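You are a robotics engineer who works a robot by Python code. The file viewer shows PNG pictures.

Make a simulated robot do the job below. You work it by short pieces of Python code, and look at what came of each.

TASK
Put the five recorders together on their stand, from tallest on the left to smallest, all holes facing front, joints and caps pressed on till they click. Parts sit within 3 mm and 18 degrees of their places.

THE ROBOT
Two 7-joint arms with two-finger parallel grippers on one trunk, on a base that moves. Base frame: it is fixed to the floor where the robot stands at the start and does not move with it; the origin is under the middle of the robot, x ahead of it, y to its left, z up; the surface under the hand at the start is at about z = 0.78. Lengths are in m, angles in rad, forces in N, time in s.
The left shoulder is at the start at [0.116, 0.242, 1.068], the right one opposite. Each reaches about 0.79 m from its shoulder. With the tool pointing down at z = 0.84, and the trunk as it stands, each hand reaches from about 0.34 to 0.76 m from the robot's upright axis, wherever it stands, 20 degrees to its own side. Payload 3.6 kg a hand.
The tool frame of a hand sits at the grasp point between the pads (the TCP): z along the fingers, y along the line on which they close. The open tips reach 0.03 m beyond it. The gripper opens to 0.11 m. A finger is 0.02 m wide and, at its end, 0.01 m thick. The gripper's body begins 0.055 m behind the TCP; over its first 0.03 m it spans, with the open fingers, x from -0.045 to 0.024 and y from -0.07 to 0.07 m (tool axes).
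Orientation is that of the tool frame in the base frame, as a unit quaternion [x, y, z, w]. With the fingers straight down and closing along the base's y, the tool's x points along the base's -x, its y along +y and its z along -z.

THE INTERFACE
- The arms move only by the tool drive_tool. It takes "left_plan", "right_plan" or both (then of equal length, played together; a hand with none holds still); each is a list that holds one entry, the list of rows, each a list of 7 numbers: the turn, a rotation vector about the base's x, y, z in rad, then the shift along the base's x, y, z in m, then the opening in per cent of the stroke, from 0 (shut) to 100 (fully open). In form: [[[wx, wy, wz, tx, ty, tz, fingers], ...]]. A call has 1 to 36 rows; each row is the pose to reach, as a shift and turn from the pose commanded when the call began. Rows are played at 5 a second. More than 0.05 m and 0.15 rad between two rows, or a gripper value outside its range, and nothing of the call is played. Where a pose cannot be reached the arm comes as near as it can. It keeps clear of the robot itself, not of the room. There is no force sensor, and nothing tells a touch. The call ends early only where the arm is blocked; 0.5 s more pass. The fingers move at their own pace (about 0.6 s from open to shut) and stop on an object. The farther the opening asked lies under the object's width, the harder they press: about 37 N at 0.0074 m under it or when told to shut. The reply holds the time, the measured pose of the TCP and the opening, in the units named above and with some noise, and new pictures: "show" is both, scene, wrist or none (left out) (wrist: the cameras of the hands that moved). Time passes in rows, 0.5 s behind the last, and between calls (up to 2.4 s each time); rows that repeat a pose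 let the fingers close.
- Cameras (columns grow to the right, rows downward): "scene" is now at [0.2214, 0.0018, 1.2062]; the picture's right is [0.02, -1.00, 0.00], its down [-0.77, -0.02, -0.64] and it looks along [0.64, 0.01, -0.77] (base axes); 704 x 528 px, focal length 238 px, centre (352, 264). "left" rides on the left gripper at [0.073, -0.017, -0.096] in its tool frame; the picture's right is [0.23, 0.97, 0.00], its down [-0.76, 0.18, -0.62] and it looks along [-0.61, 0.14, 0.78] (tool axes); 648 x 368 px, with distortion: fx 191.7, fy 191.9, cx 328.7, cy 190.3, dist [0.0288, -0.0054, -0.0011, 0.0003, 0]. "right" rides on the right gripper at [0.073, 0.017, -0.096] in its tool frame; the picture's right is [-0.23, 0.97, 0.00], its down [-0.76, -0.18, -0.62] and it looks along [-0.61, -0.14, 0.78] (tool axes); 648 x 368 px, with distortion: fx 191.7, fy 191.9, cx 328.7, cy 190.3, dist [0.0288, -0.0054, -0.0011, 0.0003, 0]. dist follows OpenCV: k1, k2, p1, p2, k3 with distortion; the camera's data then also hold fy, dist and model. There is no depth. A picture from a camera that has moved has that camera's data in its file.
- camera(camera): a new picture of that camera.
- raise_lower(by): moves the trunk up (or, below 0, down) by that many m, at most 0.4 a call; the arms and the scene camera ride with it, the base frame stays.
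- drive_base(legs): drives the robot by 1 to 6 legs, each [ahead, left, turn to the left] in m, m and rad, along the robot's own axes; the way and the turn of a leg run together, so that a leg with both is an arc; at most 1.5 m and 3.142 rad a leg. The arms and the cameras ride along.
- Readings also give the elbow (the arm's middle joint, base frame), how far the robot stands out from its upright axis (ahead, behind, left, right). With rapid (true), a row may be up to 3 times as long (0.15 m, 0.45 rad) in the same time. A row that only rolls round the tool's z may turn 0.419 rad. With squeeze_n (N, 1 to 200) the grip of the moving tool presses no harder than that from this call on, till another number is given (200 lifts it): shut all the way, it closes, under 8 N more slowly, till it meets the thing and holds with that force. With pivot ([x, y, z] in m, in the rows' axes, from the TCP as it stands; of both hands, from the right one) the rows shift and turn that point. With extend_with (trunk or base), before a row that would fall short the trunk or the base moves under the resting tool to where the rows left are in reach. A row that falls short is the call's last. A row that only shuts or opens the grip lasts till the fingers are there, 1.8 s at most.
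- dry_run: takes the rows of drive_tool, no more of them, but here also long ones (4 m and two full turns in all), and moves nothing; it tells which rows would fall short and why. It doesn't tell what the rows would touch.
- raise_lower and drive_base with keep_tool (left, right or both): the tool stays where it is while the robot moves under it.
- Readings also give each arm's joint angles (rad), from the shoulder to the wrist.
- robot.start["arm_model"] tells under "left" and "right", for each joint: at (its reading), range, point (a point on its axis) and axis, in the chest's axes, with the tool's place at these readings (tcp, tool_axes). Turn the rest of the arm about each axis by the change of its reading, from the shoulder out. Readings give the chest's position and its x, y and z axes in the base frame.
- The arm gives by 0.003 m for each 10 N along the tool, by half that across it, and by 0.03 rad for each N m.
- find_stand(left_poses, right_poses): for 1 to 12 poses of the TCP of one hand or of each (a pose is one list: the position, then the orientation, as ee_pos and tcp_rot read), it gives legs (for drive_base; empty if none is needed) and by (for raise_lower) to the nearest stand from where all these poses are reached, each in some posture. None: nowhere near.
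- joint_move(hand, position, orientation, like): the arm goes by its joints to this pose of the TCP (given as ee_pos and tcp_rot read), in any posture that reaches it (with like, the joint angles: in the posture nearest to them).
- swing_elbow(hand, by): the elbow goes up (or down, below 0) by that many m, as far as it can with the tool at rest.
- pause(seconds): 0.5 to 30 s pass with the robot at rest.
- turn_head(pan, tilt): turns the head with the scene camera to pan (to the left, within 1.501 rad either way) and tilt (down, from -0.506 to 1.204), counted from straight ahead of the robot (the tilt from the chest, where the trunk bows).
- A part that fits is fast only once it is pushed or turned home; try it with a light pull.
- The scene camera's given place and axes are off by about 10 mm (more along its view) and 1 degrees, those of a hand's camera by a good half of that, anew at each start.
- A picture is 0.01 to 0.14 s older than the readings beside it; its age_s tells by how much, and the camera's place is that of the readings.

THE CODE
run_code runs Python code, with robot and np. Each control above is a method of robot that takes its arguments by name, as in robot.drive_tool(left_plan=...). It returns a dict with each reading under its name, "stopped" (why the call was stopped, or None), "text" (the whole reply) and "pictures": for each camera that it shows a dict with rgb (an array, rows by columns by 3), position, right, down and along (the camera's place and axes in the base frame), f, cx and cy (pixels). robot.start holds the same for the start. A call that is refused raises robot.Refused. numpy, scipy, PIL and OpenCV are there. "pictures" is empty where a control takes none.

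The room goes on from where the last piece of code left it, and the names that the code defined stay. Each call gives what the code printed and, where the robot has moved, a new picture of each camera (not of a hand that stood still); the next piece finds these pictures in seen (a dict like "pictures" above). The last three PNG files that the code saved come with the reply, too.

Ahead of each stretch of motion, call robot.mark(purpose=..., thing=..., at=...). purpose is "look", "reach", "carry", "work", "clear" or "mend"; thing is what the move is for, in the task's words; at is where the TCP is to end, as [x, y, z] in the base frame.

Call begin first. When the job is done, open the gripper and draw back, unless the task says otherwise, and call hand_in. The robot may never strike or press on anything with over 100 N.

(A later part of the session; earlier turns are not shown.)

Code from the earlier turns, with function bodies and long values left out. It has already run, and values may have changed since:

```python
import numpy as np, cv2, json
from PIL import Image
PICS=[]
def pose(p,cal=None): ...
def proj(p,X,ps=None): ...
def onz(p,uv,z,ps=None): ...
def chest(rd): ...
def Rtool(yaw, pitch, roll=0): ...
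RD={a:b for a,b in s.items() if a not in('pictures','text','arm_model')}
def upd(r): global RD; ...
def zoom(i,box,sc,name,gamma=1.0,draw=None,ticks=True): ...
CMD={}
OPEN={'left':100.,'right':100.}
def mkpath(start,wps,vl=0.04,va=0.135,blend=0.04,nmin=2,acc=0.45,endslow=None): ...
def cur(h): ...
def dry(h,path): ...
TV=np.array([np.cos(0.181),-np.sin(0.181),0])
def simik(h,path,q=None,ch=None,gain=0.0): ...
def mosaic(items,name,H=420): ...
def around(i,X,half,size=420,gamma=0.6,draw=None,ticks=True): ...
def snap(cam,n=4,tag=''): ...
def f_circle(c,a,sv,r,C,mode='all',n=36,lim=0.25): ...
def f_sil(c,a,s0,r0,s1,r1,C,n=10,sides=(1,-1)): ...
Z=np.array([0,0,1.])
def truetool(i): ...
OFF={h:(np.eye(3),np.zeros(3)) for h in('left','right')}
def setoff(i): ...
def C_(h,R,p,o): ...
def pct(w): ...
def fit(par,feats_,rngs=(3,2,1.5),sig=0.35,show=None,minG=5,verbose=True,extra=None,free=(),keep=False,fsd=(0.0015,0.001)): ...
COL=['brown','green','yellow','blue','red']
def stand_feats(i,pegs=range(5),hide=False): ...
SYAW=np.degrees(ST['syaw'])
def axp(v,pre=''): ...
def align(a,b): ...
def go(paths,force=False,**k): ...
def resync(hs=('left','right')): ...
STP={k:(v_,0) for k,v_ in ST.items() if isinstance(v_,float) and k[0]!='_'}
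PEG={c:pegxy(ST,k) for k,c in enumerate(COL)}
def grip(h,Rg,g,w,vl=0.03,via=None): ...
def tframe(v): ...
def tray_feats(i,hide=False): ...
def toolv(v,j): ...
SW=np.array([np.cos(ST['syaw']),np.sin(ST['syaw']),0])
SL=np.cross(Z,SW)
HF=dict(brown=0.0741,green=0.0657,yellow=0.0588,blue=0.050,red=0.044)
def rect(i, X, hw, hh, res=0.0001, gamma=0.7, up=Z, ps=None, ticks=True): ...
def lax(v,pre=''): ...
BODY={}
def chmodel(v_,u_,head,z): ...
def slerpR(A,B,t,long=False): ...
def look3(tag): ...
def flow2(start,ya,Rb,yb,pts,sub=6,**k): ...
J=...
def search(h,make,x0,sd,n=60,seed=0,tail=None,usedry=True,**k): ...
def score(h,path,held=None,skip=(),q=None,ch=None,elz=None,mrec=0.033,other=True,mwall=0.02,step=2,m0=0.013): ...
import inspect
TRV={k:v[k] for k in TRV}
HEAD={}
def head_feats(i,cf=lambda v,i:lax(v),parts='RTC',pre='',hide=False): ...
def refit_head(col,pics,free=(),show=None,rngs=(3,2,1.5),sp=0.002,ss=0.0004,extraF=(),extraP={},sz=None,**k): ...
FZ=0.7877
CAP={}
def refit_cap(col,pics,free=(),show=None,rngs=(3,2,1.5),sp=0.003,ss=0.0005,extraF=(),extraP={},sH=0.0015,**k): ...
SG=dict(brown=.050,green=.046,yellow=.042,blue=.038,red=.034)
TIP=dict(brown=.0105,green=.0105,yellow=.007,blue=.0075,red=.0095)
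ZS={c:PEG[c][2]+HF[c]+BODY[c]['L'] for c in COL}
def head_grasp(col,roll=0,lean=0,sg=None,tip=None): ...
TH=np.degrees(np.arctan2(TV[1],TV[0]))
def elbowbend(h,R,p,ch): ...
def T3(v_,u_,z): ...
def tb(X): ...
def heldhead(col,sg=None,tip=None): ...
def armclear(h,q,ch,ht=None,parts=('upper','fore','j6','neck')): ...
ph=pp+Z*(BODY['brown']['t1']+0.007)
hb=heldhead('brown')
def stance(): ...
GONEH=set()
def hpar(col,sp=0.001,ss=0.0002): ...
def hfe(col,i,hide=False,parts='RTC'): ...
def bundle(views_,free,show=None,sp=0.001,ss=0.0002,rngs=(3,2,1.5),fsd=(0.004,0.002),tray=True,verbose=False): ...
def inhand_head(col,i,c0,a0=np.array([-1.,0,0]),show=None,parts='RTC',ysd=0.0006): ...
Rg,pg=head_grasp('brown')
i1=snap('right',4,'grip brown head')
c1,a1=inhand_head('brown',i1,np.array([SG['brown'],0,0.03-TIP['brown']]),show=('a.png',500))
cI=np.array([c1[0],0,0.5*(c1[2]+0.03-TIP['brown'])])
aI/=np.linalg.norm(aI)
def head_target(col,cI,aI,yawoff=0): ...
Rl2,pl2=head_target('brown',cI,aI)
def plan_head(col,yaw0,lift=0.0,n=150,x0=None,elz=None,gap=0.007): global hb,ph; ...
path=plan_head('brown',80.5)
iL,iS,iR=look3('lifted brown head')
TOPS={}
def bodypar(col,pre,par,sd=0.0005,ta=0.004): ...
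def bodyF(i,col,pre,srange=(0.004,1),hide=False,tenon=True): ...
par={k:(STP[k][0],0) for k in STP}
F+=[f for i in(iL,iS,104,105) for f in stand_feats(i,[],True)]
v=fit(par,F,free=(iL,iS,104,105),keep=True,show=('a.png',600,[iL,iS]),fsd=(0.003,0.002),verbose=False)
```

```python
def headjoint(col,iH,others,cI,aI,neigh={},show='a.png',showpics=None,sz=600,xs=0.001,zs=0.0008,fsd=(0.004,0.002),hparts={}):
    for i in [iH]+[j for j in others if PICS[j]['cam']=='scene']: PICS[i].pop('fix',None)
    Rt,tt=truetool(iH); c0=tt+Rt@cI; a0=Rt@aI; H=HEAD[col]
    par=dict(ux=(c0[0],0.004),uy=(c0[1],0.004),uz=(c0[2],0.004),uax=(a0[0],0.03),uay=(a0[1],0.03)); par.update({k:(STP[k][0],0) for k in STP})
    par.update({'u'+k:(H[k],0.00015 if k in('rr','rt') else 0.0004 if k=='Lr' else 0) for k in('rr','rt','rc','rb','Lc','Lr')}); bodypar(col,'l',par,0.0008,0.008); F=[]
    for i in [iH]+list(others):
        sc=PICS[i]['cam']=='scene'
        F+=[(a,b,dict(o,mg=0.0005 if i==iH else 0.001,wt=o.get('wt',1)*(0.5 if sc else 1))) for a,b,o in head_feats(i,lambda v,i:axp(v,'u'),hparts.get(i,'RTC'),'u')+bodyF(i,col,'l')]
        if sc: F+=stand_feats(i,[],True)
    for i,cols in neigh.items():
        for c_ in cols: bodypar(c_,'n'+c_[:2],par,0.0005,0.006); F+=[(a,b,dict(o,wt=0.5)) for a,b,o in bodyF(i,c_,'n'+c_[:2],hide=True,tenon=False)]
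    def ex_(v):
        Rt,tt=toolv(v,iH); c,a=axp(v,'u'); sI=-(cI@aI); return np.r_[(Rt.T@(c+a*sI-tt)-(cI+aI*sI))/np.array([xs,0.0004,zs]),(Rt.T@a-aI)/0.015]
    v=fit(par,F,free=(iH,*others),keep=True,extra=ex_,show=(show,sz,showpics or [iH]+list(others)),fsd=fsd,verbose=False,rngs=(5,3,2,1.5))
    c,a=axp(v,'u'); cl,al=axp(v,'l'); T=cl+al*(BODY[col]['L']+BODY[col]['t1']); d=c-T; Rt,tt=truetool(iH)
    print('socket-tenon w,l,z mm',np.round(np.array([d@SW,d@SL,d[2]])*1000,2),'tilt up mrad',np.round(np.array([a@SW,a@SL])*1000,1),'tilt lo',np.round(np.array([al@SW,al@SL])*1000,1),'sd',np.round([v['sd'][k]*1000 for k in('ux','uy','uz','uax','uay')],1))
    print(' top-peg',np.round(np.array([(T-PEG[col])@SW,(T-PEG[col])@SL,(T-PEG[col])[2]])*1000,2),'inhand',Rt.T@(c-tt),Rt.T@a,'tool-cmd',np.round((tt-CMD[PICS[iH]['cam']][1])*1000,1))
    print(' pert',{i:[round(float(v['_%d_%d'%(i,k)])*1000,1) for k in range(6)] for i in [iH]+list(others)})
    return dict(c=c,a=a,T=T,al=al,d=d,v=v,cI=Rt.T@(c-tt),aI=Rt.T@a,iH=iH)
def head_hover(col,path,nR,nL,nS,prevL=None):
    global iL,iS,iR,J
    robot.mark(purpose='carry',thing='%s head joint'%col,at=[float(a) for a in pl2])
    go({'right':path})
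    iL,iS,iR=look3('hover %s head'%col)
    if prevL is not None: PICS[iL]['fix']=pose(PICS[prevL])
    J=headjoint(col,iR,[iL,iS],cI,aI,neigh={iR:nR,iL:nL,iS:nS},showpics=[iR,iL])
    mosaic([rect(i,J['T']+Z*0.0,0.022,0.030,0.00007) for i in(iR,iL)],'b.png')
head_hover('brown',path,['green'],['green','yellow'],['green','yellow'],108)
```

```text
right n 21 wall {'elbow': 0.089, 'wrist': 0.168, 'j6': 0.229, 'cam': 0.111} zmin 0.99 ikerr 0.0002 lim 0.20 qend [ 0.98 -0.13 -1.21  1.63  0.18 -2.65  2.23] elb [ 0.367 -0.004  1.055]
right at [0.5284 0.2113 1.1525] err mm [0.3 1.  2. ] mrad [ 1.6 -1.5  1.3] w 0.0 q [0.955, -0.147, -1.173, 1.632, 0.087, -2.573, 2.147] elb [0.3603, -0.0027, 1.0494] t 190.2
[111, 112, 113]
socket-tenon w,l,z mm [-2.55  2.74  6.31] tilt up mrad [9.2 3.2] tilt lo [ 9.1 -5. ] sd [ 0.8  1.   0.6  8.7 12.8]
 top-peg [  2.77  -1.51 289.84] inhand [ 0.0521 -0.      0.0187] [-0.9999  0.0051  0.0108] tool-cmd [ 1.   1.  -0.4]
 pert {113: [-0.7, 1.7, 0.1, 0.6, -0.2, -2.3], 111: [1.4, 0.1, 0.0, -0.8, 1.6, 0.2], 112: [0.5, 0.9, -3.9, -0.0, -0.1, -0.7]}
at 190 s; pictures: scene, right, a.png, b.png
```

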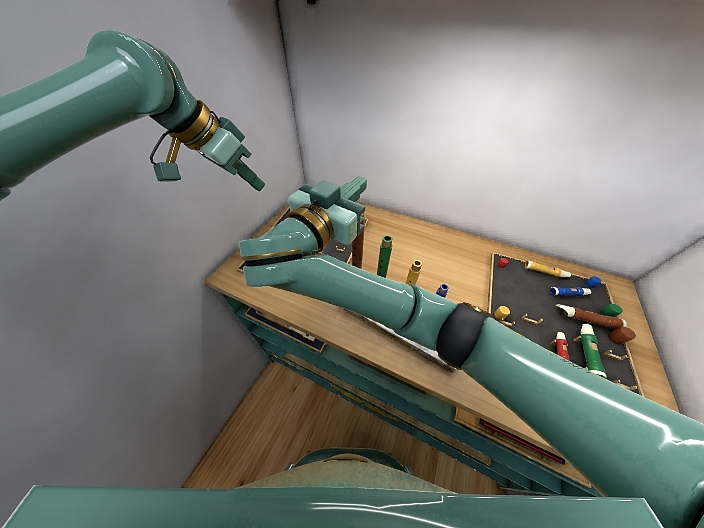

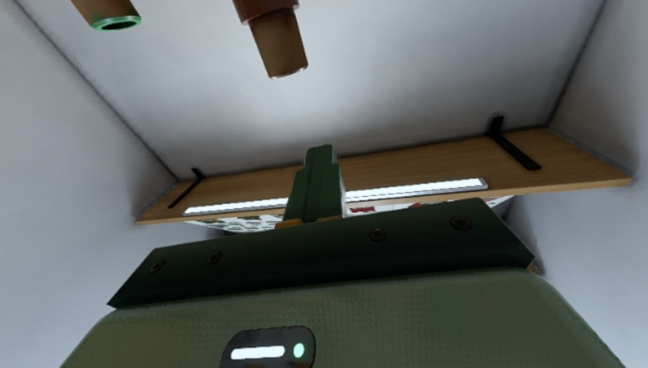

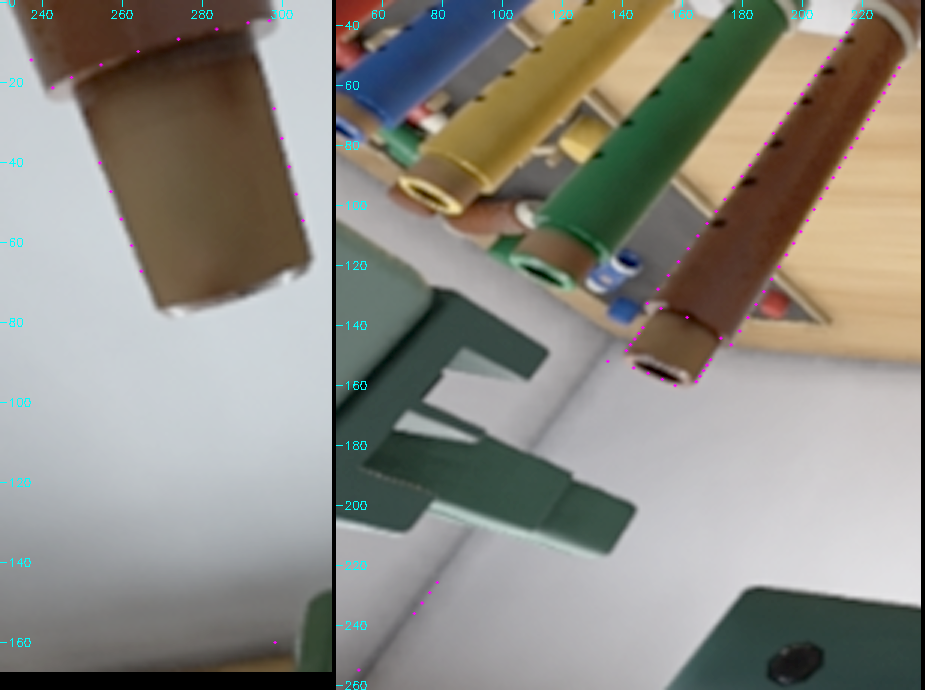

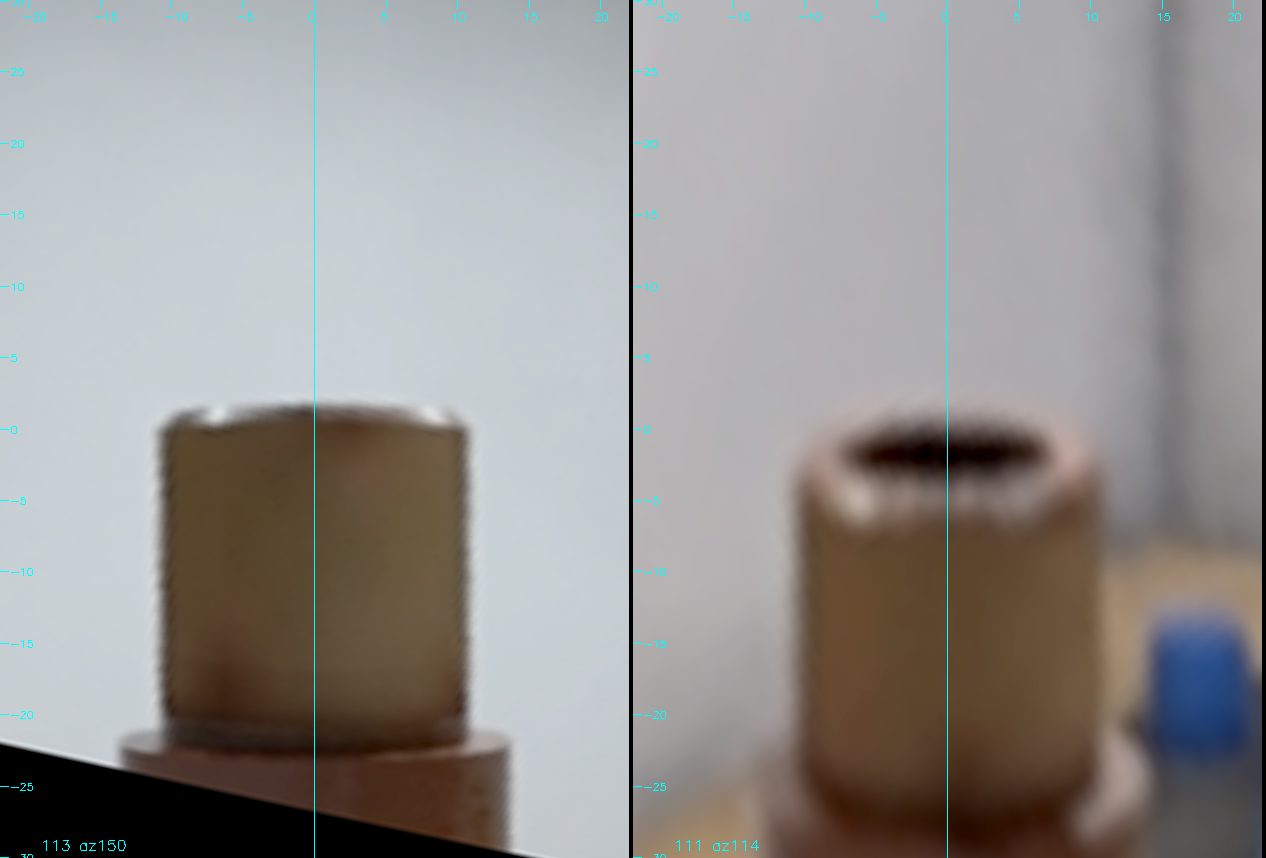

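```python
print([round(a[2],1) for a in path]); print(OPEN); print([tb(a[1]).tolist() for a in path[:6]])
print(PICS[107]['rd']['right_width'],PICS[110]['rd']['right_width'])
mosaic([zoom(109,(480,235,660,400),4,None,0.7),zoom(112,(480,235,660,400),4,None,0.7)],'a.png')
mosaic([zoom(107,(230,60,420,240),4,None,0.6),zoom(110,(230,60,420,240),4,None,0.6)],'b.png')
```

```text
[0.0, 0.0, 0.0, 0.0, 0.0, 0.0, 0.0, 0.0, 0.0, 0.0, 0.0, 0.0, 0.0, 0.0, 0.0, 0.0, 0.0, 0.0, 0.0, 0.0, 0.0]
{'left': 0.0, 'right': 0.0}
[[0.701, -0.244, 0.928], [0.695, -0.221, 0.94], [0.686, -0.189, 0.956], [0.677, -0.156, 0.973], [0.667, -0.122, 0.989], [0.658, -0.089, 1.006]]
0.0268 0.0268
at 190 s; pictures: a.png, b.png
```

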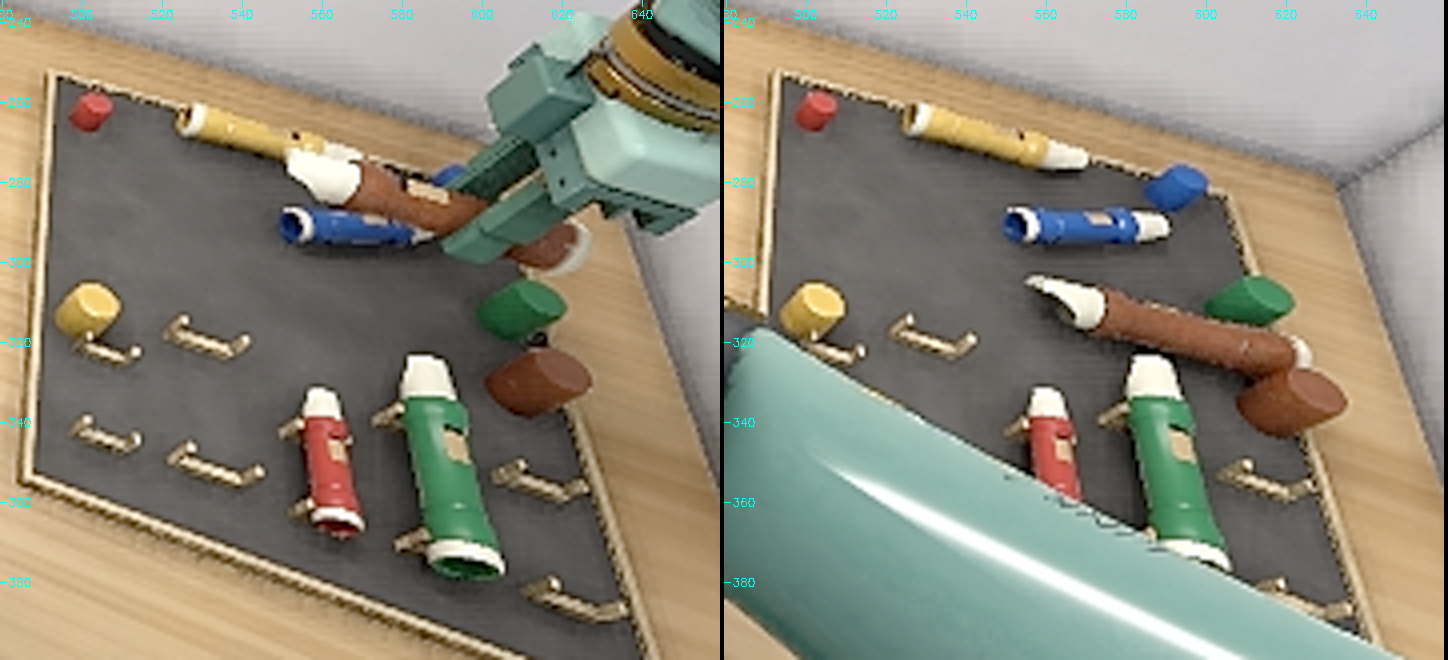

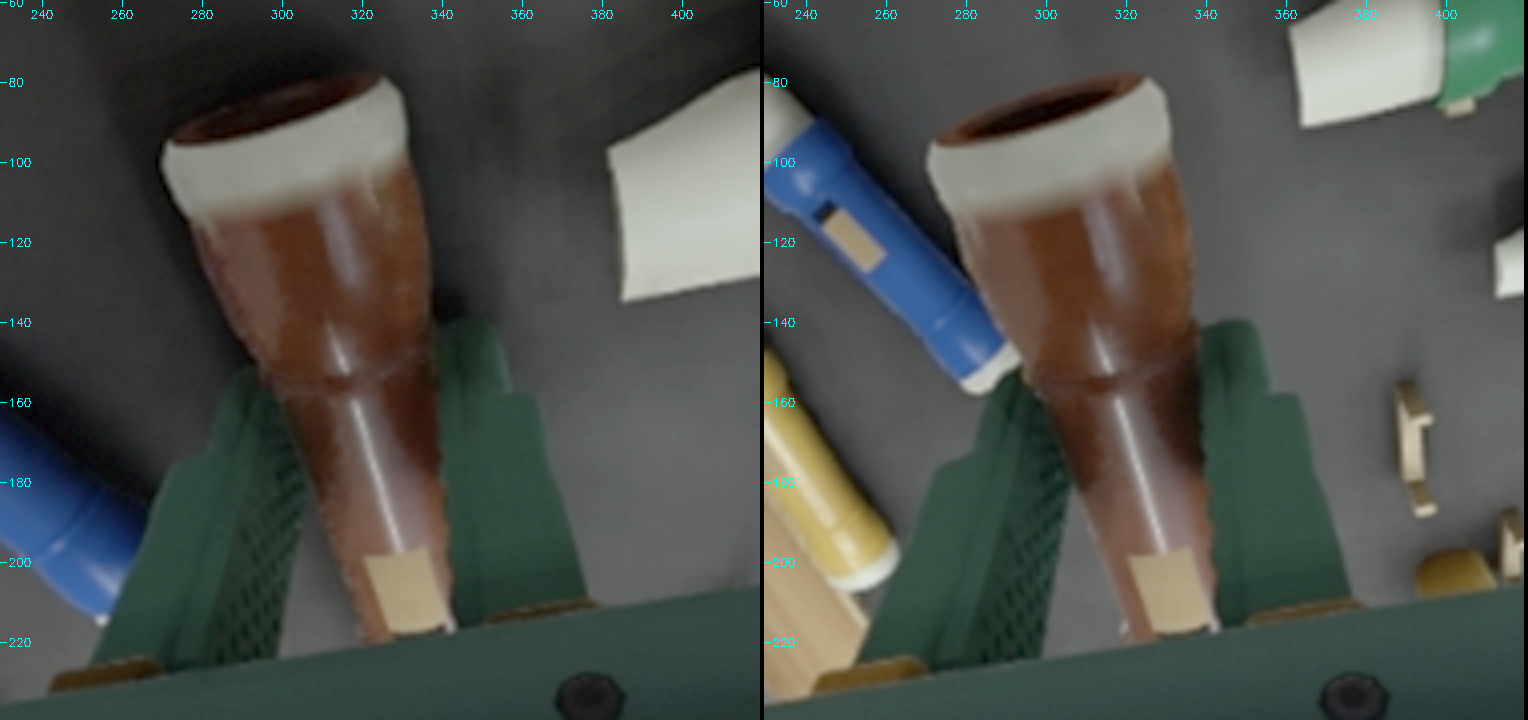

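```python
GONEH.discard('brown')
iS=snap('scene',10,'after drop'); iL=snap('left',10,'after drop'); PICS[iL]['fix']=pose(PICS[108]); print(iS,iL)
v=fit({k:(TRV[k],0) for k in TRV},tray_feats(iS),free=(iS,),keep=True,fsd=(0.003,0.002))
A=onz(PICS[iS],np.array([622.,323.]),0.8045); B=onz(PICS[iS],np.array([571.,311.5]),0.804); print(A,B,np.linalg.norm(B-A))
HB0=dict(HEAD['brown']); d=B-A; HEAD['brown'].update(x=A[0],y=A[1],z=0.8045,yaw=np.arctan2(d[1],d[0]),pit=0.0)
r=refit_head('brown',[iS],rngs=(2,1.5,1.2),sp=0.002,ss=0.00005,sz=0.001,show=('a.png',900,[iS]))
c,a=lax(HEAD['brown']); X=c+a*0.06
mosaic([around(iS,X,0.11,700),around(iL,X,0.11,600)],'b.png')
tc,tw,tl=tframe(TRV); print('socket in tray',(c-tc)@tw,(c-tc)@tl,TRV['tW']/2)
```

```text
114 115

 res {114: (63, 0.18)}
 pert {114: [np.float64(-1.3), np.float64(-0.6), np.float64(0.2), np.float64(0.4), np.float64(-1.0), np.float64(-1.5)]}
[ 0.6426 -0.4984  0.8045] [ 0.6458 -0.3792  0.804 ] 0.11929424622819644
x=0.6402(0.8) y=-0.4947(1.0) z=0.8029(0.8) yaw=1.5328(6.4) pit=0.0077(6.8) rr=0.0166(0.0) rt=0.0142(0.0) rc=0.0165(0.0) rb=0.0132(0.0) Lc=0.1164(0.1) Lr=0.0082(0.0)
 res {114: (76, 0.22)}
socket in tray 0.0337414079615361 -0.156065605385691 0.16148337920235264
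at 190 s; pictures: a.png, b.png
```

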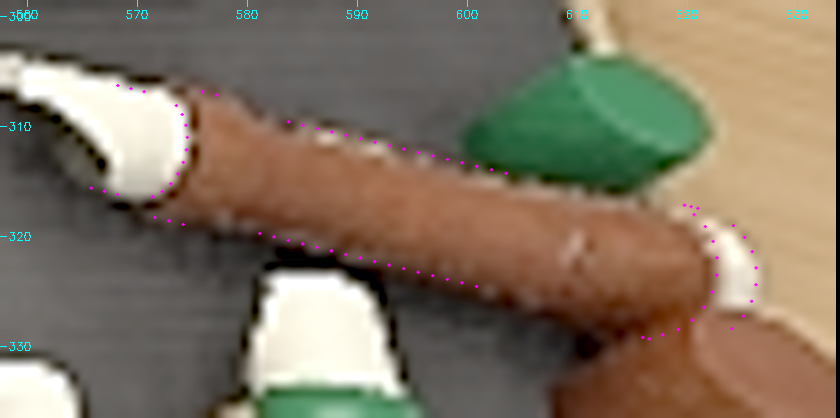

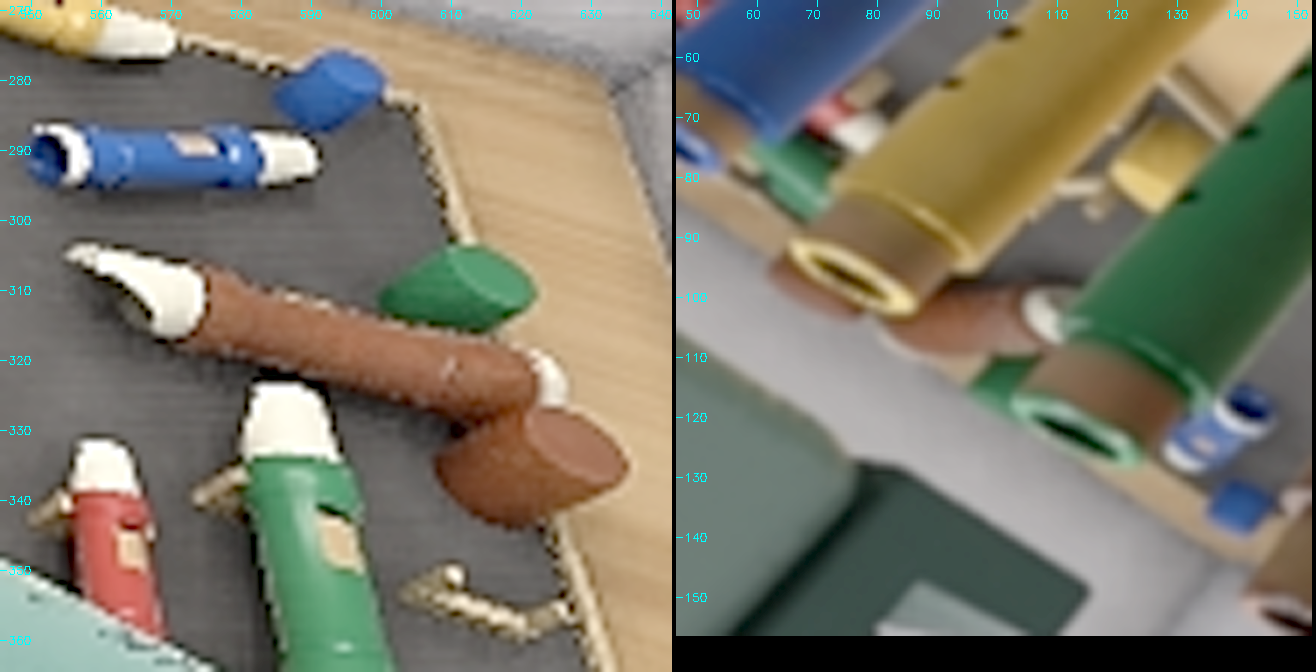

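```python
def trayview(i,z,wr=(-0.19,0.06),lr=(0.17,-0.17),res=0.0005):
    tc,tw,tl=tframe(TRV); gl,gw=np.meshgrid(np.arange(lr[0],lr[1],-res),np.arange(wr[1],wr[0],-res)); P=tc+gw[...,None]*tw+gl[...,None]*tl; P[...,2]=z
    m=proj(PICS[i],P).astype(np.float32); im=cv2.remap(PICS[i]['rgb'],m[...,0],m[...,1],cv2.INTER_CUBIC); im=np.ascontiguousarray((255*(im/255.)**0.7).astype(np.uint8))
    for k in range(-20,21,2):
        x_=int((lr[0]-k*0.01)/res); y_=int((wr[1]-k*0.01)/res)
        cv2.line(im,(x_,0),(x_,8),(0,255,255),1); cv2.putText(im,str(k*10),(x_-10,20),0,0.35,(0,255,255),1); cv2.line(im,(0,y_),(8,y_),(0,255,255),1); cv2.putText(im,str(k*10),(10,y_+4),0,0.35,(0,255,255),1)
    return im
v=fit({k:(TRV[k],0) for k in TRV},tray_feats(109),free=(109,),keep=True,fsd=(0.003,0.002))
PICS[110].pop('fix',None)
v=bundle({'green':[110],'red':[110],'blue':[110]},(110,),sp=1e-5,ss=1e-6,rngs=(4,2,1.5))
Image.fromarray(np.vstack([np.hstack([trayview(i,0.7947) for i in r_]) for r_ in((4,110),(53,105))])).save('a.png')
tc,tw,tl=tframe(TRV)
for col in('green','red'): c,a=lax(HEAD[col]); print(col,(c-tc)@tw,(c-tc)@tl)
```

```text
res {109: (82, 0.09)}
 pert {109: [np.float64(-0.0), np.float64(-0.0), np.float64(1.3), np.float64(0.5), np.float64(0.2), np.float64(-0.1)]}
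green x=0.4687 y=-0.3766 z=0.8099 yaw=-0.1454 pit=0.0001 rr=0.0152 rt=0.0131 rc=0.0151 rb=0.0125 Lc=0.1050 Lr=0.0086
red x=0.4778 y=-0.3161 z=0.8060 yaw=-0.1470 pit=0.0025 rr=0.0108 rt=0.0094 rc=0.0106 rb=0.0089 Lc=0.0669 Lr=0.0056
blue x=0.7101 y=-0.3512 z=0.7999 yaw=-1.3248 pit=0.0051 rr=0.0118 rt=0.0105 rc=0.0118 rb=0.0102 Lc=0.0798 Lr=0.0077
pert {110: [-4.2, 0.4, 0.7, 2.2, 0.8, -0.3]}
green -0.15307326045514236 -0.0641688870155259
red -0.1528563981598237 -0.0029735263122575416
at 190 s; pictures: a.png
```

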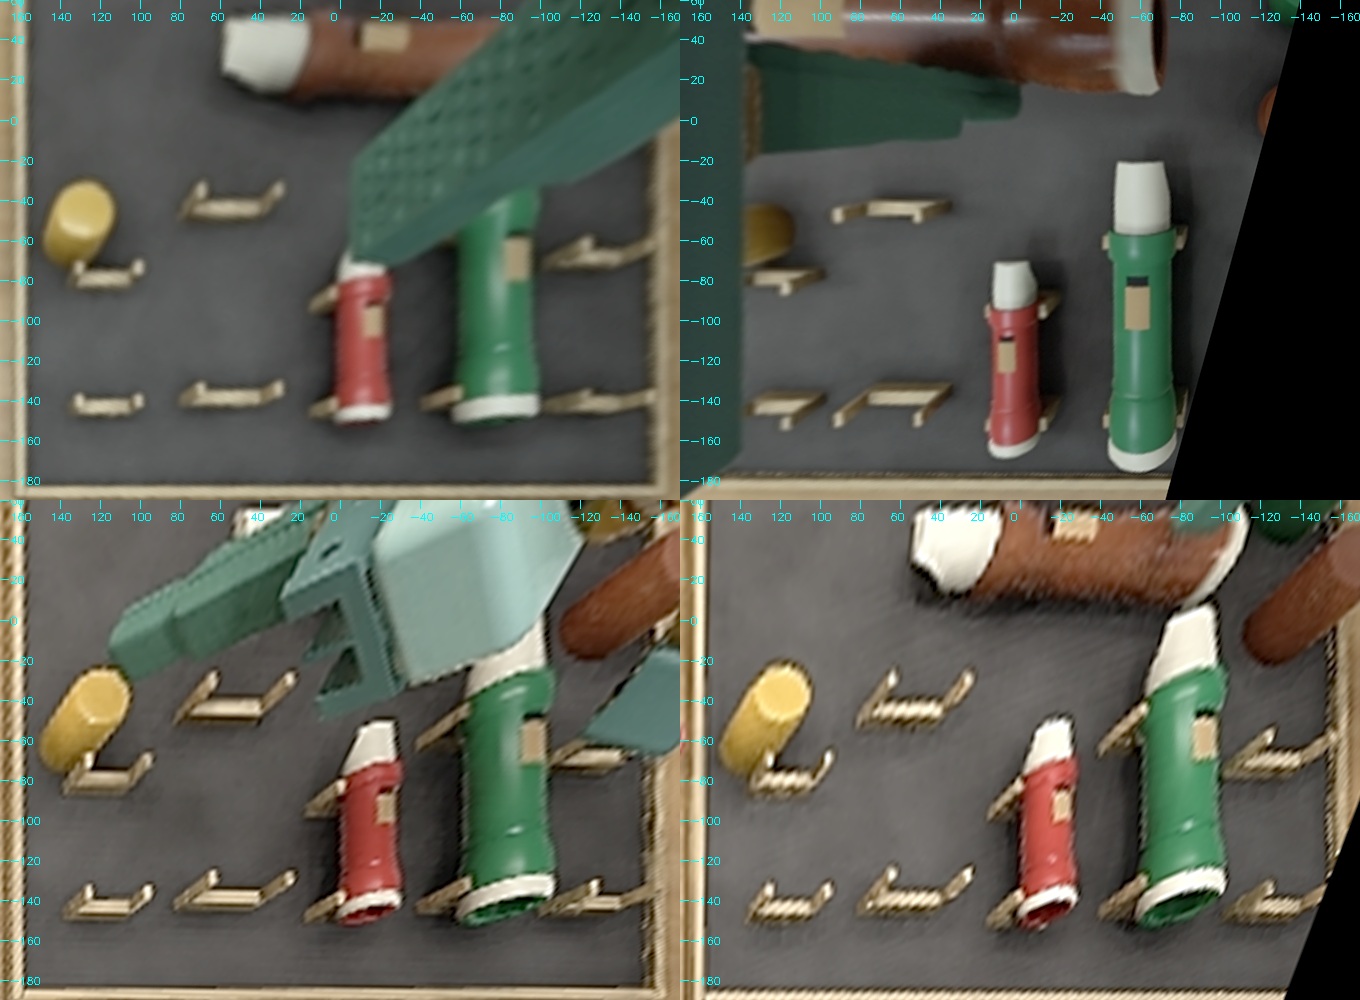

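```python
SG['brown']=0.065
Rg,pg=head_grasp('brown',roll=0); yawb=np.degrees(HEAD['brown']['yaw']); print(pg,yawb)
for zc in(1.10,1.14):
    ch=chmodel(*stance()[:2],TH+stance()[2],zc); print(zc,[(r_,elbowbend('right',*head_grasp('brown',roll=r_),ch)) for r_ in(0,-10,-15,-20)])
def plan_back(Rg,pg,yaw1,dz,w,n=80,x0=None,elz=None,back=0.0,tail=None):
    st=cur('right'); b0=st[1]; e=pg+Z*dz
    def make(x):
        return flow2(st,(SYAW,90,0),Rg,(yaw1,0,0),[(b0+SW*x[6]+SL*x[7]+Z*x[8],np.clip(x[9:12],0,1.0)),((b0+e)/2+SW*x[0]+SL*x[1]+Z*x[2],np.clip(x[3:6],0,1.05),pct(w)),(e,1)],blend=0.03,endslow=0.35,sub=3)
    path,q=search('right',make,x0 if x0 is not None else [0.0,0.0,0.04,0.5,0.55,0.5,-0.01,-0.04,0.03,0.1,0.03,0.0],[.03,.03,.03,.15,.15,.1,.015,.02,.02,.08,.08,.08],n=n,tail=tail,mrec=0.05,m0=0.02,elz=elz)
    print('arm clearance',[int(1000*armclear('right',a[0],chest(RD))) for a in simik('right',path)]); return path
pre_=pg-TV*0.012
path=plan_back(Rg,pre_,yawb,0.15,0.042)
```

```text
[ 0.6427 -0.4299  0.8229] 87.82012548907376
1.1 [(0, np.float64(1.0092684861800303)), (-10, np.float64(0.6877881150576952)), (-15, np.float64(0.37667126286266966)), (-20, None)]
1.14 [(0, np.float64(0.8306595495193524)), (-10, None), (-15, None), (-20, None)]
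cost 27.7 {'viol': 0.0, 'tab': 0.192, 'wall': 0.051, 'arm': 0.111, 'lim': 0.21, 'dq': 0.25, 'n': 21, 'elb': array([ 0.35, -0.35,  1.16]), 'prof': [40, 52, 57, 92, 99, 99, 99, 99, 99, 99, 99]} [ 1.02  1.09 -0.62  0.82  1.78 -1.99 -1.05] x [0.05, -0.0, 0.03, 0.53, 0.61, 0.6, 0.03, -0.04, -0.0, 0.04, 0.05, 0.05] 23s
arm clearance [59, 45, 39, 57, 91, 108, 124, 147, 167, 190, 213, 231, 247, 265, 284, 303, 308, 303, 297, 292, 291]
at 190 s; pictures: scene
```

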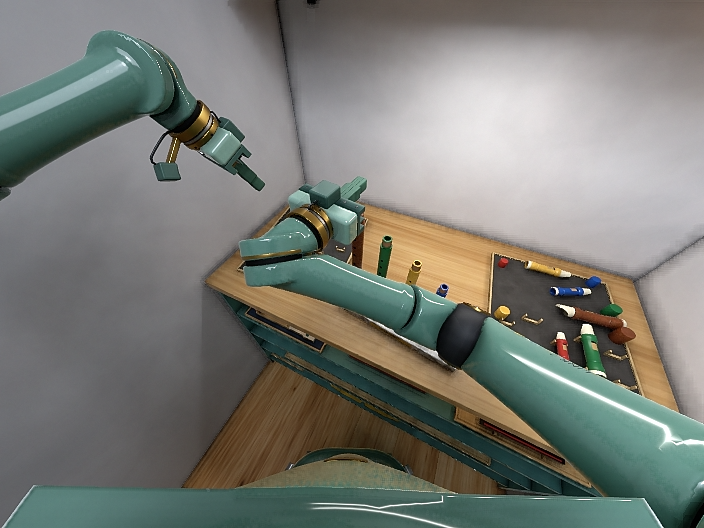

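```python
src=inspect.getsource(score)
src=src.replace("prof.append(int(d.min()*1000))","prof.append(int(d.min()*1000)); viol=max(viol,MARM-d[np.isin(names,('upper','fore'))].min())")
MARM=0.056; SCORE_SRC=src; exec(src)
path=plan_back(Rg,pre_,yawb,0.172,0.042,n=110,x0=[0.03,0,0.03,0.53,0.6,0.55,-0.01,-0.04,0.02,0.08,0.03,0.03])
ac=min(armclear('right',a[0],chest(RD)) for a in simik('right',path)); assert ac>0.05
robot.mark(purpose='mend',thing='brown head joint',at=[float(a) for a in pg])
go({'right':path})
r=upd(robot.raise_lower(by=-0.122)); resync(); print(stance(),tb(CMD['left'][1]),tb(CMD['right'][1]),RD['right_joint angles'],RD['left_joint angles'],tb(np.array(RD['left_elbow'])))
iL,iS,iR=look3('pre fallen head')
mosaic([zoom(iR,(150,0,520,230),3,None,0.6)],'a.png')
```

```text
cost 28.6 {'viol': 0.0, 'tab': 0.161, 'wall': 0.051, 'arm': 0.085, 'lim': 0.21, 'dq': 0.22, 'n': 22, 'elb': array([ 0.36, -0.33,  1.14]), 'prof': [39, 48, 60, 78, 99, 99, 99, 99, 99, 99, 99, 99]} [ 0.93  0.94 -0.12  0.85  1.55 -2.29 -0.97] x [0.03, -0.0, -0.0, 0.45, 0.59, 0.63, 0.01, -0.03, -0.0, -0.16, 0.18, -0.03] 26s
arm clearance [63, 66, 71, 56, 48, 60, 87, 115, 143, 162, 182, 201, 221, 243, 266, 282, 280, 276, 270, 266, 265, 266]
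Traceback (most recent call last):
  File "code139", line 6, in <module>
    ac=min(armclear('right',a[0],chest(RD)) for a in simik('right',path)); assert ac>0.05
                                                                                  ^^^^^^^
AssertionError
at 190 s; pictures: scene
```

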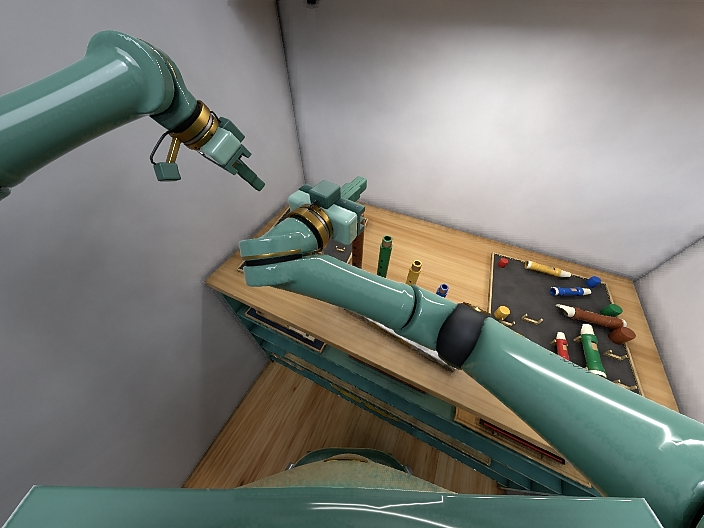

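```python
exec(SCORE_SRC.replace('step=2','step=1'))
path=plan_back(Rg,pre_,yawb,0.172,0.042,n=110,x0=[0.04,0,0.02,0.5,0.6,0.6,0.0,-0.035,0.01,0.0,0.1,0.0],elz=1.22)
ac=min(armclear('right',a[0],chest(RD)) for a in simik('right',path)); print(ac); assert ac>0.048
robot.mark(purpose='mend',thing='brown head joint',at=[float(a) for a in pg])
go({'right':path})
r=upd(robot.raise_lower(by=-0.122)); resync(); print(stance(),tb(CMD['left'][1]),tb(CMD['right'][1]),RD['right_joint angles'],RD['left_joint angles'],tb(np.array(RD['left_elbow'])))
iL,iS,iR=look3('pre fallen head')
mosaic([zoom(iR,(150,0,520,230),3,None,0.6)],'a.png')
```

```text
cost 35.9 {'viol': 0.0, 'tab': 0.151, 'wall': 0.051, 'arm': 0.109, 'lim': 0.17, 'dq': 0.25, 'n': 22, 'elb': array([ 0.36, -0.35,  1.15]), 'prof': [34, 47, 46, 61, 63, 71, 84, 99, 99, 99, 99, 99, 99, 99, 99, 99, 99, 99, 99, 99, 99, 99]} [ 0.97  1.03 -0.36  0.85  1.69 -2.18 -0.98] x [0.09, -0.03, 0.04, 0.64, 0.58, 0.73, 0.03, -0.1, -0.04, -0.08, 0.21, 0.09] 29s
arm clearance [62, 57, 57, 61, 65, 86, 114, 139, 161, 186, 213, 239, 267, 284, 289, 291, 291, 289, 287, 284, 283, 282]
0.05757457666277944
right n 22 wall {'elbow': 0.117, 'wrist': 0.109, 'j6': 0.172, 'cam': 0.051} zmin 0.928 ikerr 0.0002 lim 0.17 qend [ 0.97  1.03 -0.36  0.85  1.69 -2.18 -0.98] elb [ 0.355 -0.347  1.152]
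right at [ 0.6295 -0.4282  0.997 ] err mm [-1.4 -0.4  2.1] mrad [-0.2  5.7 -4.4] w 0.0416 q [0.939, 0.97, -0.183, 0.853, 1.599, -2.272, -0.955] elb [0.3563, -0.3378, 1.1413] t 195.1
(np.float64(0.0178), np.float64(0.0959), np.float64(24.52), 1.1238) [0.456 0.516 1.015] [ 0.698 -0.307  0.874] [0.829, 1.148, -0.234, 1.068, 1.838, -2.194, -0.876] [1.655, 0.864, -1.192, 1.766, 2.035, -1.655, 0.667] [0.115 0.647 1.101]
[116, 117, 118]
at 197 s; pictures: scene, right, left, a.png
```

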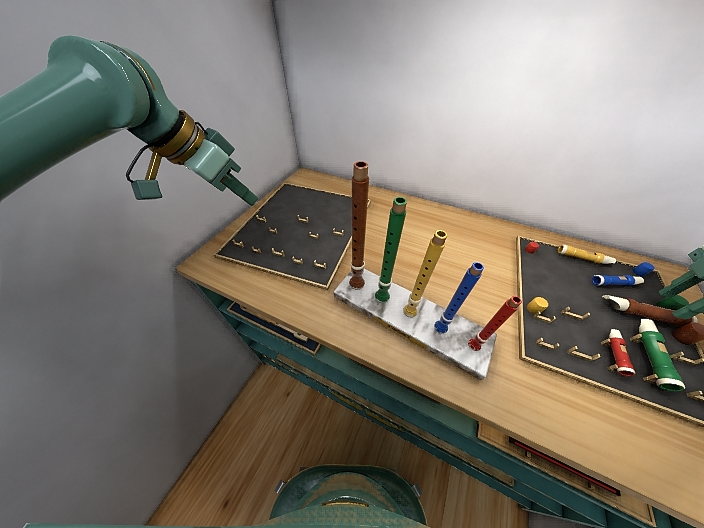

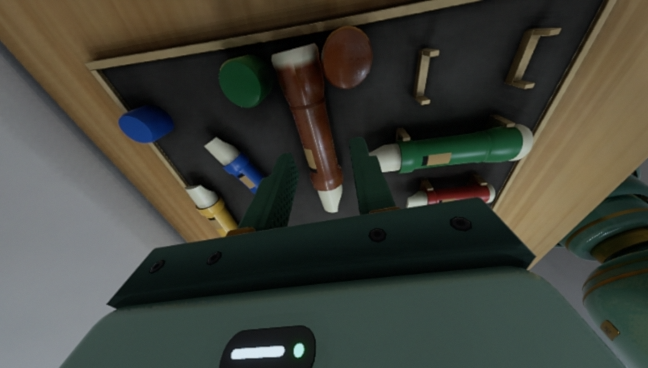

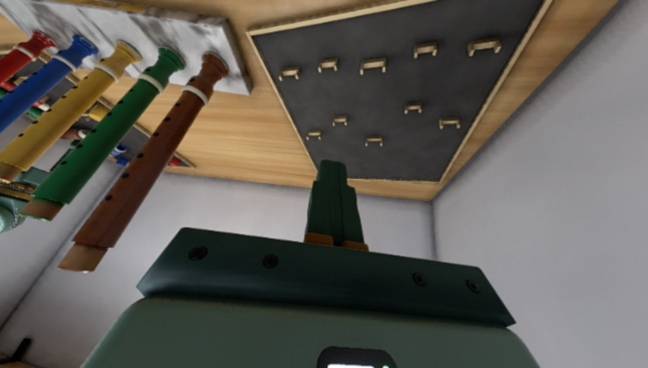

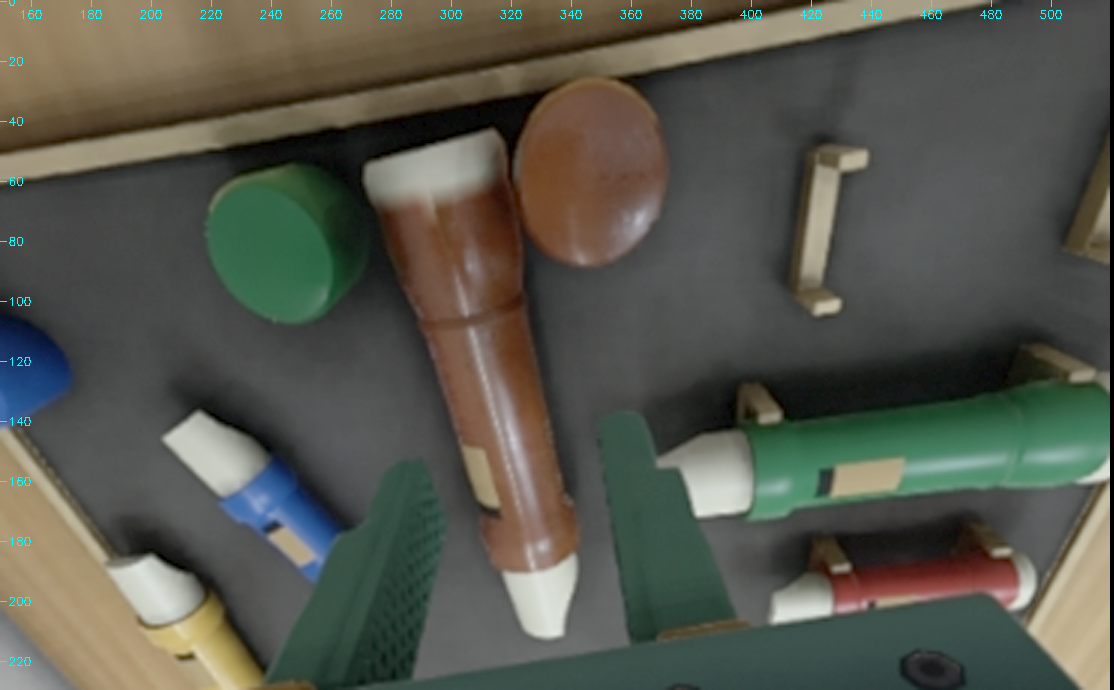

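```python
def locR(i,cols,extra=()):
    # pose of a right-camera picture from the tray and the heads that lie in it
    PICS[i].pop('fix',None); par={k:(TRV[k],0) for k in TRV}; F=[(a,b,dict(o,wt=0.7)) for a,b,o in tray_feats(i)]+list(extra)
    for col in cols: par.update({k:(x_,0) for k,(x_,_) in hpar(col).items()}); F+=hfe(col,i)
    v=fit(par,F,free=(i,),keep=True,fsd=(0.004,0.002),rngs=(5,3,2,1.5),verbose=False); print('loc',i,[round(float(v['_%d_%d'%(i,k)])*1000,1) for k in range(6)])
locR(118,['green','red','blue']); locR(117,['green','red','blue'])
r=refit_head('brown',[118,114,117],rngs=(4,2,1.5),sp=0.002,ss=0.00005,sz=0.001,show=('a.png',500,[118]))
def unwrap(col,i,c=None,a=None,up=Z,s0=0.40,s1=0.70,span=120):
    v=HEAD[col]
    if c is None: c,a=lax(v)
    up=up-(up@a)*a; up=up/np.linalg.norm(up); lf=np.cross(up,a); th=np.radians(np.arange(span,-span,-0.4)); ss=np.arange(s1*v['L'],s0*v['L'],-0.00015)
    N=np.cos(th)[None,:,None]*up+np.sin(th)[None,:,None]*lf; P=c+ss[:,None,None]*a+v['rt']*N; m=proj(PICS[i],P).astype(np.float32)
    im=cv2.remap(PICS[i]['rgb'],m[...,0],m[...,1],cv2.INTER_CUBIC); im[((pose(PICS[i])[1]-P)*N).sum(2)<0]=0; im=np.ascontiguousarray((255*(im/255.)**0.7).astype(np.uint8))
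    for k in range(-span,span+1,20): x_=int((span-k)/0.4); cv2.line(im,(x_,0),(x_,im.shape[0] if k==0 else 10),(0,255,255),1); cv2.putText(im,str(k),(x_-10,22),0,0.38,(0,255,255),1)
    return im
mosaic([unwrap('brown',118),unwrap('brown',106,*lax(HB0))],'b.png')
for col,uv in(('green',(240,82)),('brown',(346,58))):
    X=onz(PICS[118],np.array(uv,float),FZ+CAP[col]['H']); print(col,X,CAP[col]); CAP[col].update(x=X[0],y=X[1]); refit_cap(col,[118,114,117],rngs=(4,2,1.5),show=('c.png',400))
setoff(118)
```

```text
loc 118 [-4.1, 6.6, 9.7, 3.9, -0.7, 1.8]
loc 117 [-0.9, 0.6, -0.1, -0.6, -0.4, 0.3]
x=0.6361(0.1) y=-0.4944(0.1) z=0.8028(0.3) yaw=1.5091(1.7) pit=0.0168(3.0) rr=0.0166(0.0) rt=0.0142(0.0) rc=0.0165(0.0) rb=0.0132(0.0) Lc=0.1164(0.1) Lr=0.0082(0.0)
 res {118: (75, 0.12), 114: (74, 0.4), 117: (65, 0.2)}
green [ 0.6735 -0.4872  0.8245] {'x': np.float64(0.6723138117705185), 'y': np.float64(-0.4758467678044168), 'z': np.float64(0.787611243720076), 'H': np.float64(0.03684749260786926), 'r': np.float64(0.014499147146415797)}
x=0.6764(0.2) y=-0.4860(0.1) z=0.7874(0.4) H=0.0328(0.4) r=0.0145(0.1)
 res {118: (29, 0.17), 114: (46, 0.15), 117: (21, 0.42)}
brown [ 0.6022 -0.4815  0.83  ] {'x': np.float64(0.607755587036873), 'y': np.float64(-0.46148525648632627), 'z': np.float64(0.7875165409736093), 'H': np.float64(0.042310542747324466), 'r': np.float64(0.01609238567618499)}
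x=0.6017(0.1) y=-0.4800(0.1) z=0.7868(0.3) H=0.0370(0.5) r=0.0162(0.1)
 res {118: (46, 0.21), 114: (46, 0.22), 117: (31, 0.43)}
off right [ 2.3 -0.5  0.7] [-4.   5.9  9.8]
at 197 s; pictures: a.png, b.png, c.png
```

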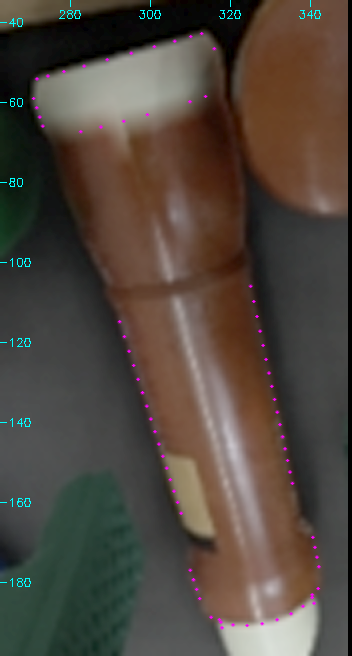

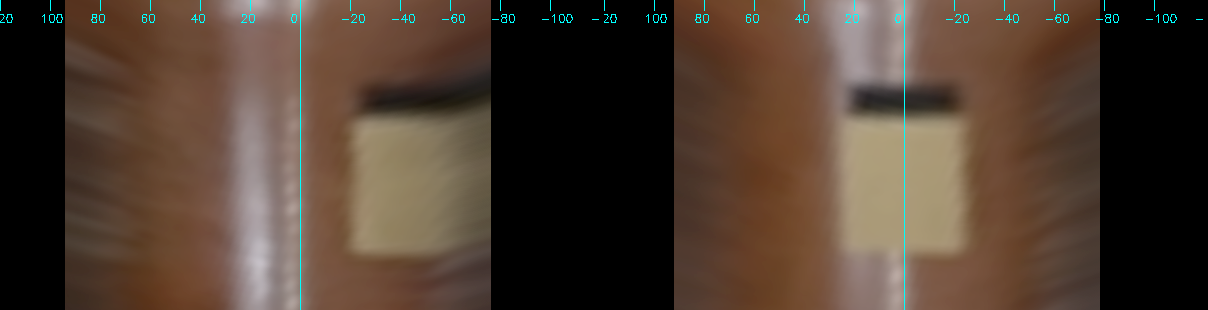

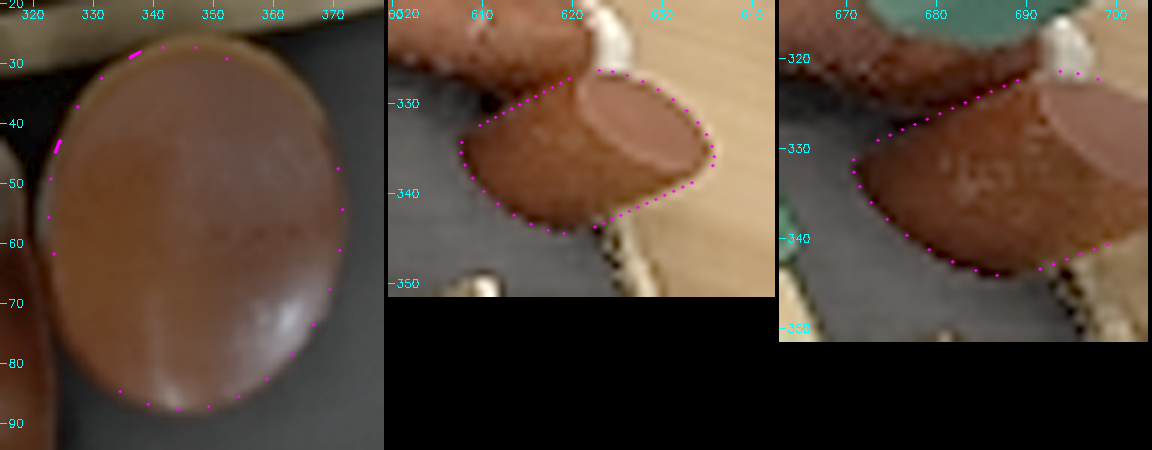

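```python
SG['brown']=0.054; TIPM=0.0065
Rg,pg=head_grasp('brown',tip=TIPM); HB1=dict(HEAD['brown'])
tc,tw,tl=tframe(TRV); cc=tc-0.153*tw+0.0582*tl; HC=dict(HEAD['brown'],x=cc[0],y=cc[1],z=0.8115,yaw=TRV['tyaw'],pit=0.0)
def grasp_of(H,**k):
    old=HEAD['brown']; HEAD['brown']=H
    try: return head_grasp('brown',**k)
    finally: HEAD['brown']=old
Rc,pc=grasp_of(HC,roll=35,tip=TIPM); Rv,pv=grasp_of(HC,roll=0); print(pc,np.round(Rc[:,2],2))
st=C_('right',Rg,pg,0); q0=simik('right',mkpath(cur('right'),[st]))[-1][0]; print(np.round(q0,2))
mid=(pg+pc)/2+Z*0.075
def mk(x):
    return mkpath(st,[(st[0],st[1]+Z*0.06,0),(slerpR(st[0],Rc,x[3]),mid+T3(*x[:3]),0),C_('right',Rc,pc+Z*0.055,0),C_('right',Rc,pc+Z*0.022,0)],blend=0.025,endslow=0.3)
pa=mk([0,0,0,0.5]); full=pa+mkpath(pa[-1],[C_('right',Rc,pc,0)])+mkpath(C_('right',Rc,pc,0),[C_('right',Rv,pv,0)])
c,q,info=score('right',full,q=q0); print(c,np.round(q,2),info)
o=simik('right',full,q0); print([tb(a[1]).tolist() for a in o[::4]]); print([int(1000*armclear('right',a[0],chest(RD))) for a in o])
print(dry('right',[st]+full))
```

```text
[ 0.542  -0.2502  0.8308] [-0.08 -0.57 -0.82]
[ 0.83  1.07 -0.22  0.91  1.67 -2.03 -1.06]
46.54711756686489 [ 0.27  1.41 -0.26  1.92  1.88 -1.73  1.32] {'viol': 0.0, 'tab': 0.057, 'wall': 0.038, 'arm': 0.359, 'lim': 0.02, 'dq': 0.31, 'n': 28, 'elb': array([ 0.29, -0.41,  1.06]), 'prof': [99, 99, 99, 99, 99, 99, 99, 99, 99, 99, 99, 99, 99, 89, 67, 60, 59, 59, 58, 58, 62, 74, 91, 99, 99, 99, 99, 99]}
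[[0.418, -0.285, 1.013], [0.383, -0.329, 1.043], [0.374, -0.341, 1.065], [0.399, -0.317, 1.046], [0.427, -0.289, 1.041], [0.421, -0.285, 1.018], [0.379, -0.326, 1.027]]
[210, 214, 222, 231, 237, 241, 223, 204, 187, 170, 155, 143, 130, 116, 100, 85, 75, 72, 69, 63, 60, 63, 74, 91, 110, 128, 140, 145]
every row is in reach
at 197 s; pictures: scene
```

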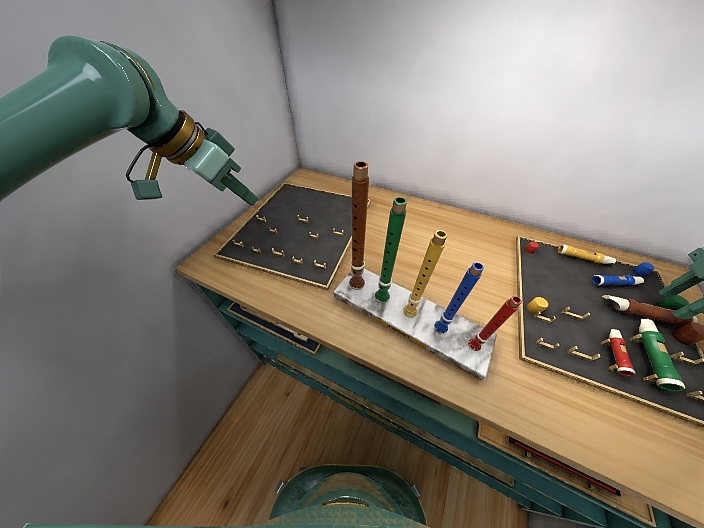

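```python
Rc,pc=grasp_of(HC,roll=30,tip=TIPM)
pa=mk([0,0,0,0.5]); full=pa+mkpath(pa[-1],[C_('right',Rc,pc,0)]); c,q,info=score('right',full,q=q0); print(c,np.round(q,2),info['lim'])
robot.mark(purpose='mend',thing='brown head joint',at=[float(a) for a in pg])
grip('right',Rg,pg,0.040,vl=0.02,via=[C_('right',Rg,pg+Z*0.032,pct(0.040))])
i1=snap('right',4,'grip fallen head'); c1,a1=inhand_head('brown',i1,np.array([SG['brown'],0,0.03-TIPM]),show=('a.png',500))
Rt,tt=truetool(i1); mosaic([unwrap('brown',i1,tt+Rt@c1,Rt@a1,-Rt[:,2])],'b.png')
```

```text
26.82189801669611 [ 0.86  1.16 -0.85  1.93  2.   -2.61  2.06] 0.14
right n 7 wall {'elbow': 0.111, 'wrist': 0.095, 'j6': 0.16, 'cam': 0.038} zmin 0.895 ikerr 0.0002 lim 0.68 qend [ 0.83  1.07 -0.22  0.91  1.67 -2.02 -1.06] elb [ 0.361 -0.354  1.01 ]
right at [ 0.6373 -0.4401  0.8261] err mm [ 0.3  0.2 -0.4] mrad [ 1.3 -0.2  6.5] w 0.0275 q [0.822, 1.075, -0.22, 0.916, 1.679, -2.023, -1.054] elb [0.3592, -0.3549, 1.0094] t 199.3
rr=0.0167(0.1) rt=0.0143(0.1) x=0.0547(0.2) y=-0.0000(0.2) z=0.0208(0.7) ay=-0.0009(3.7) az=0.0091(11.0)
 res {119: (32, 0.11)}
at 199 s; pictures: scene, right, a.png, b.png
```

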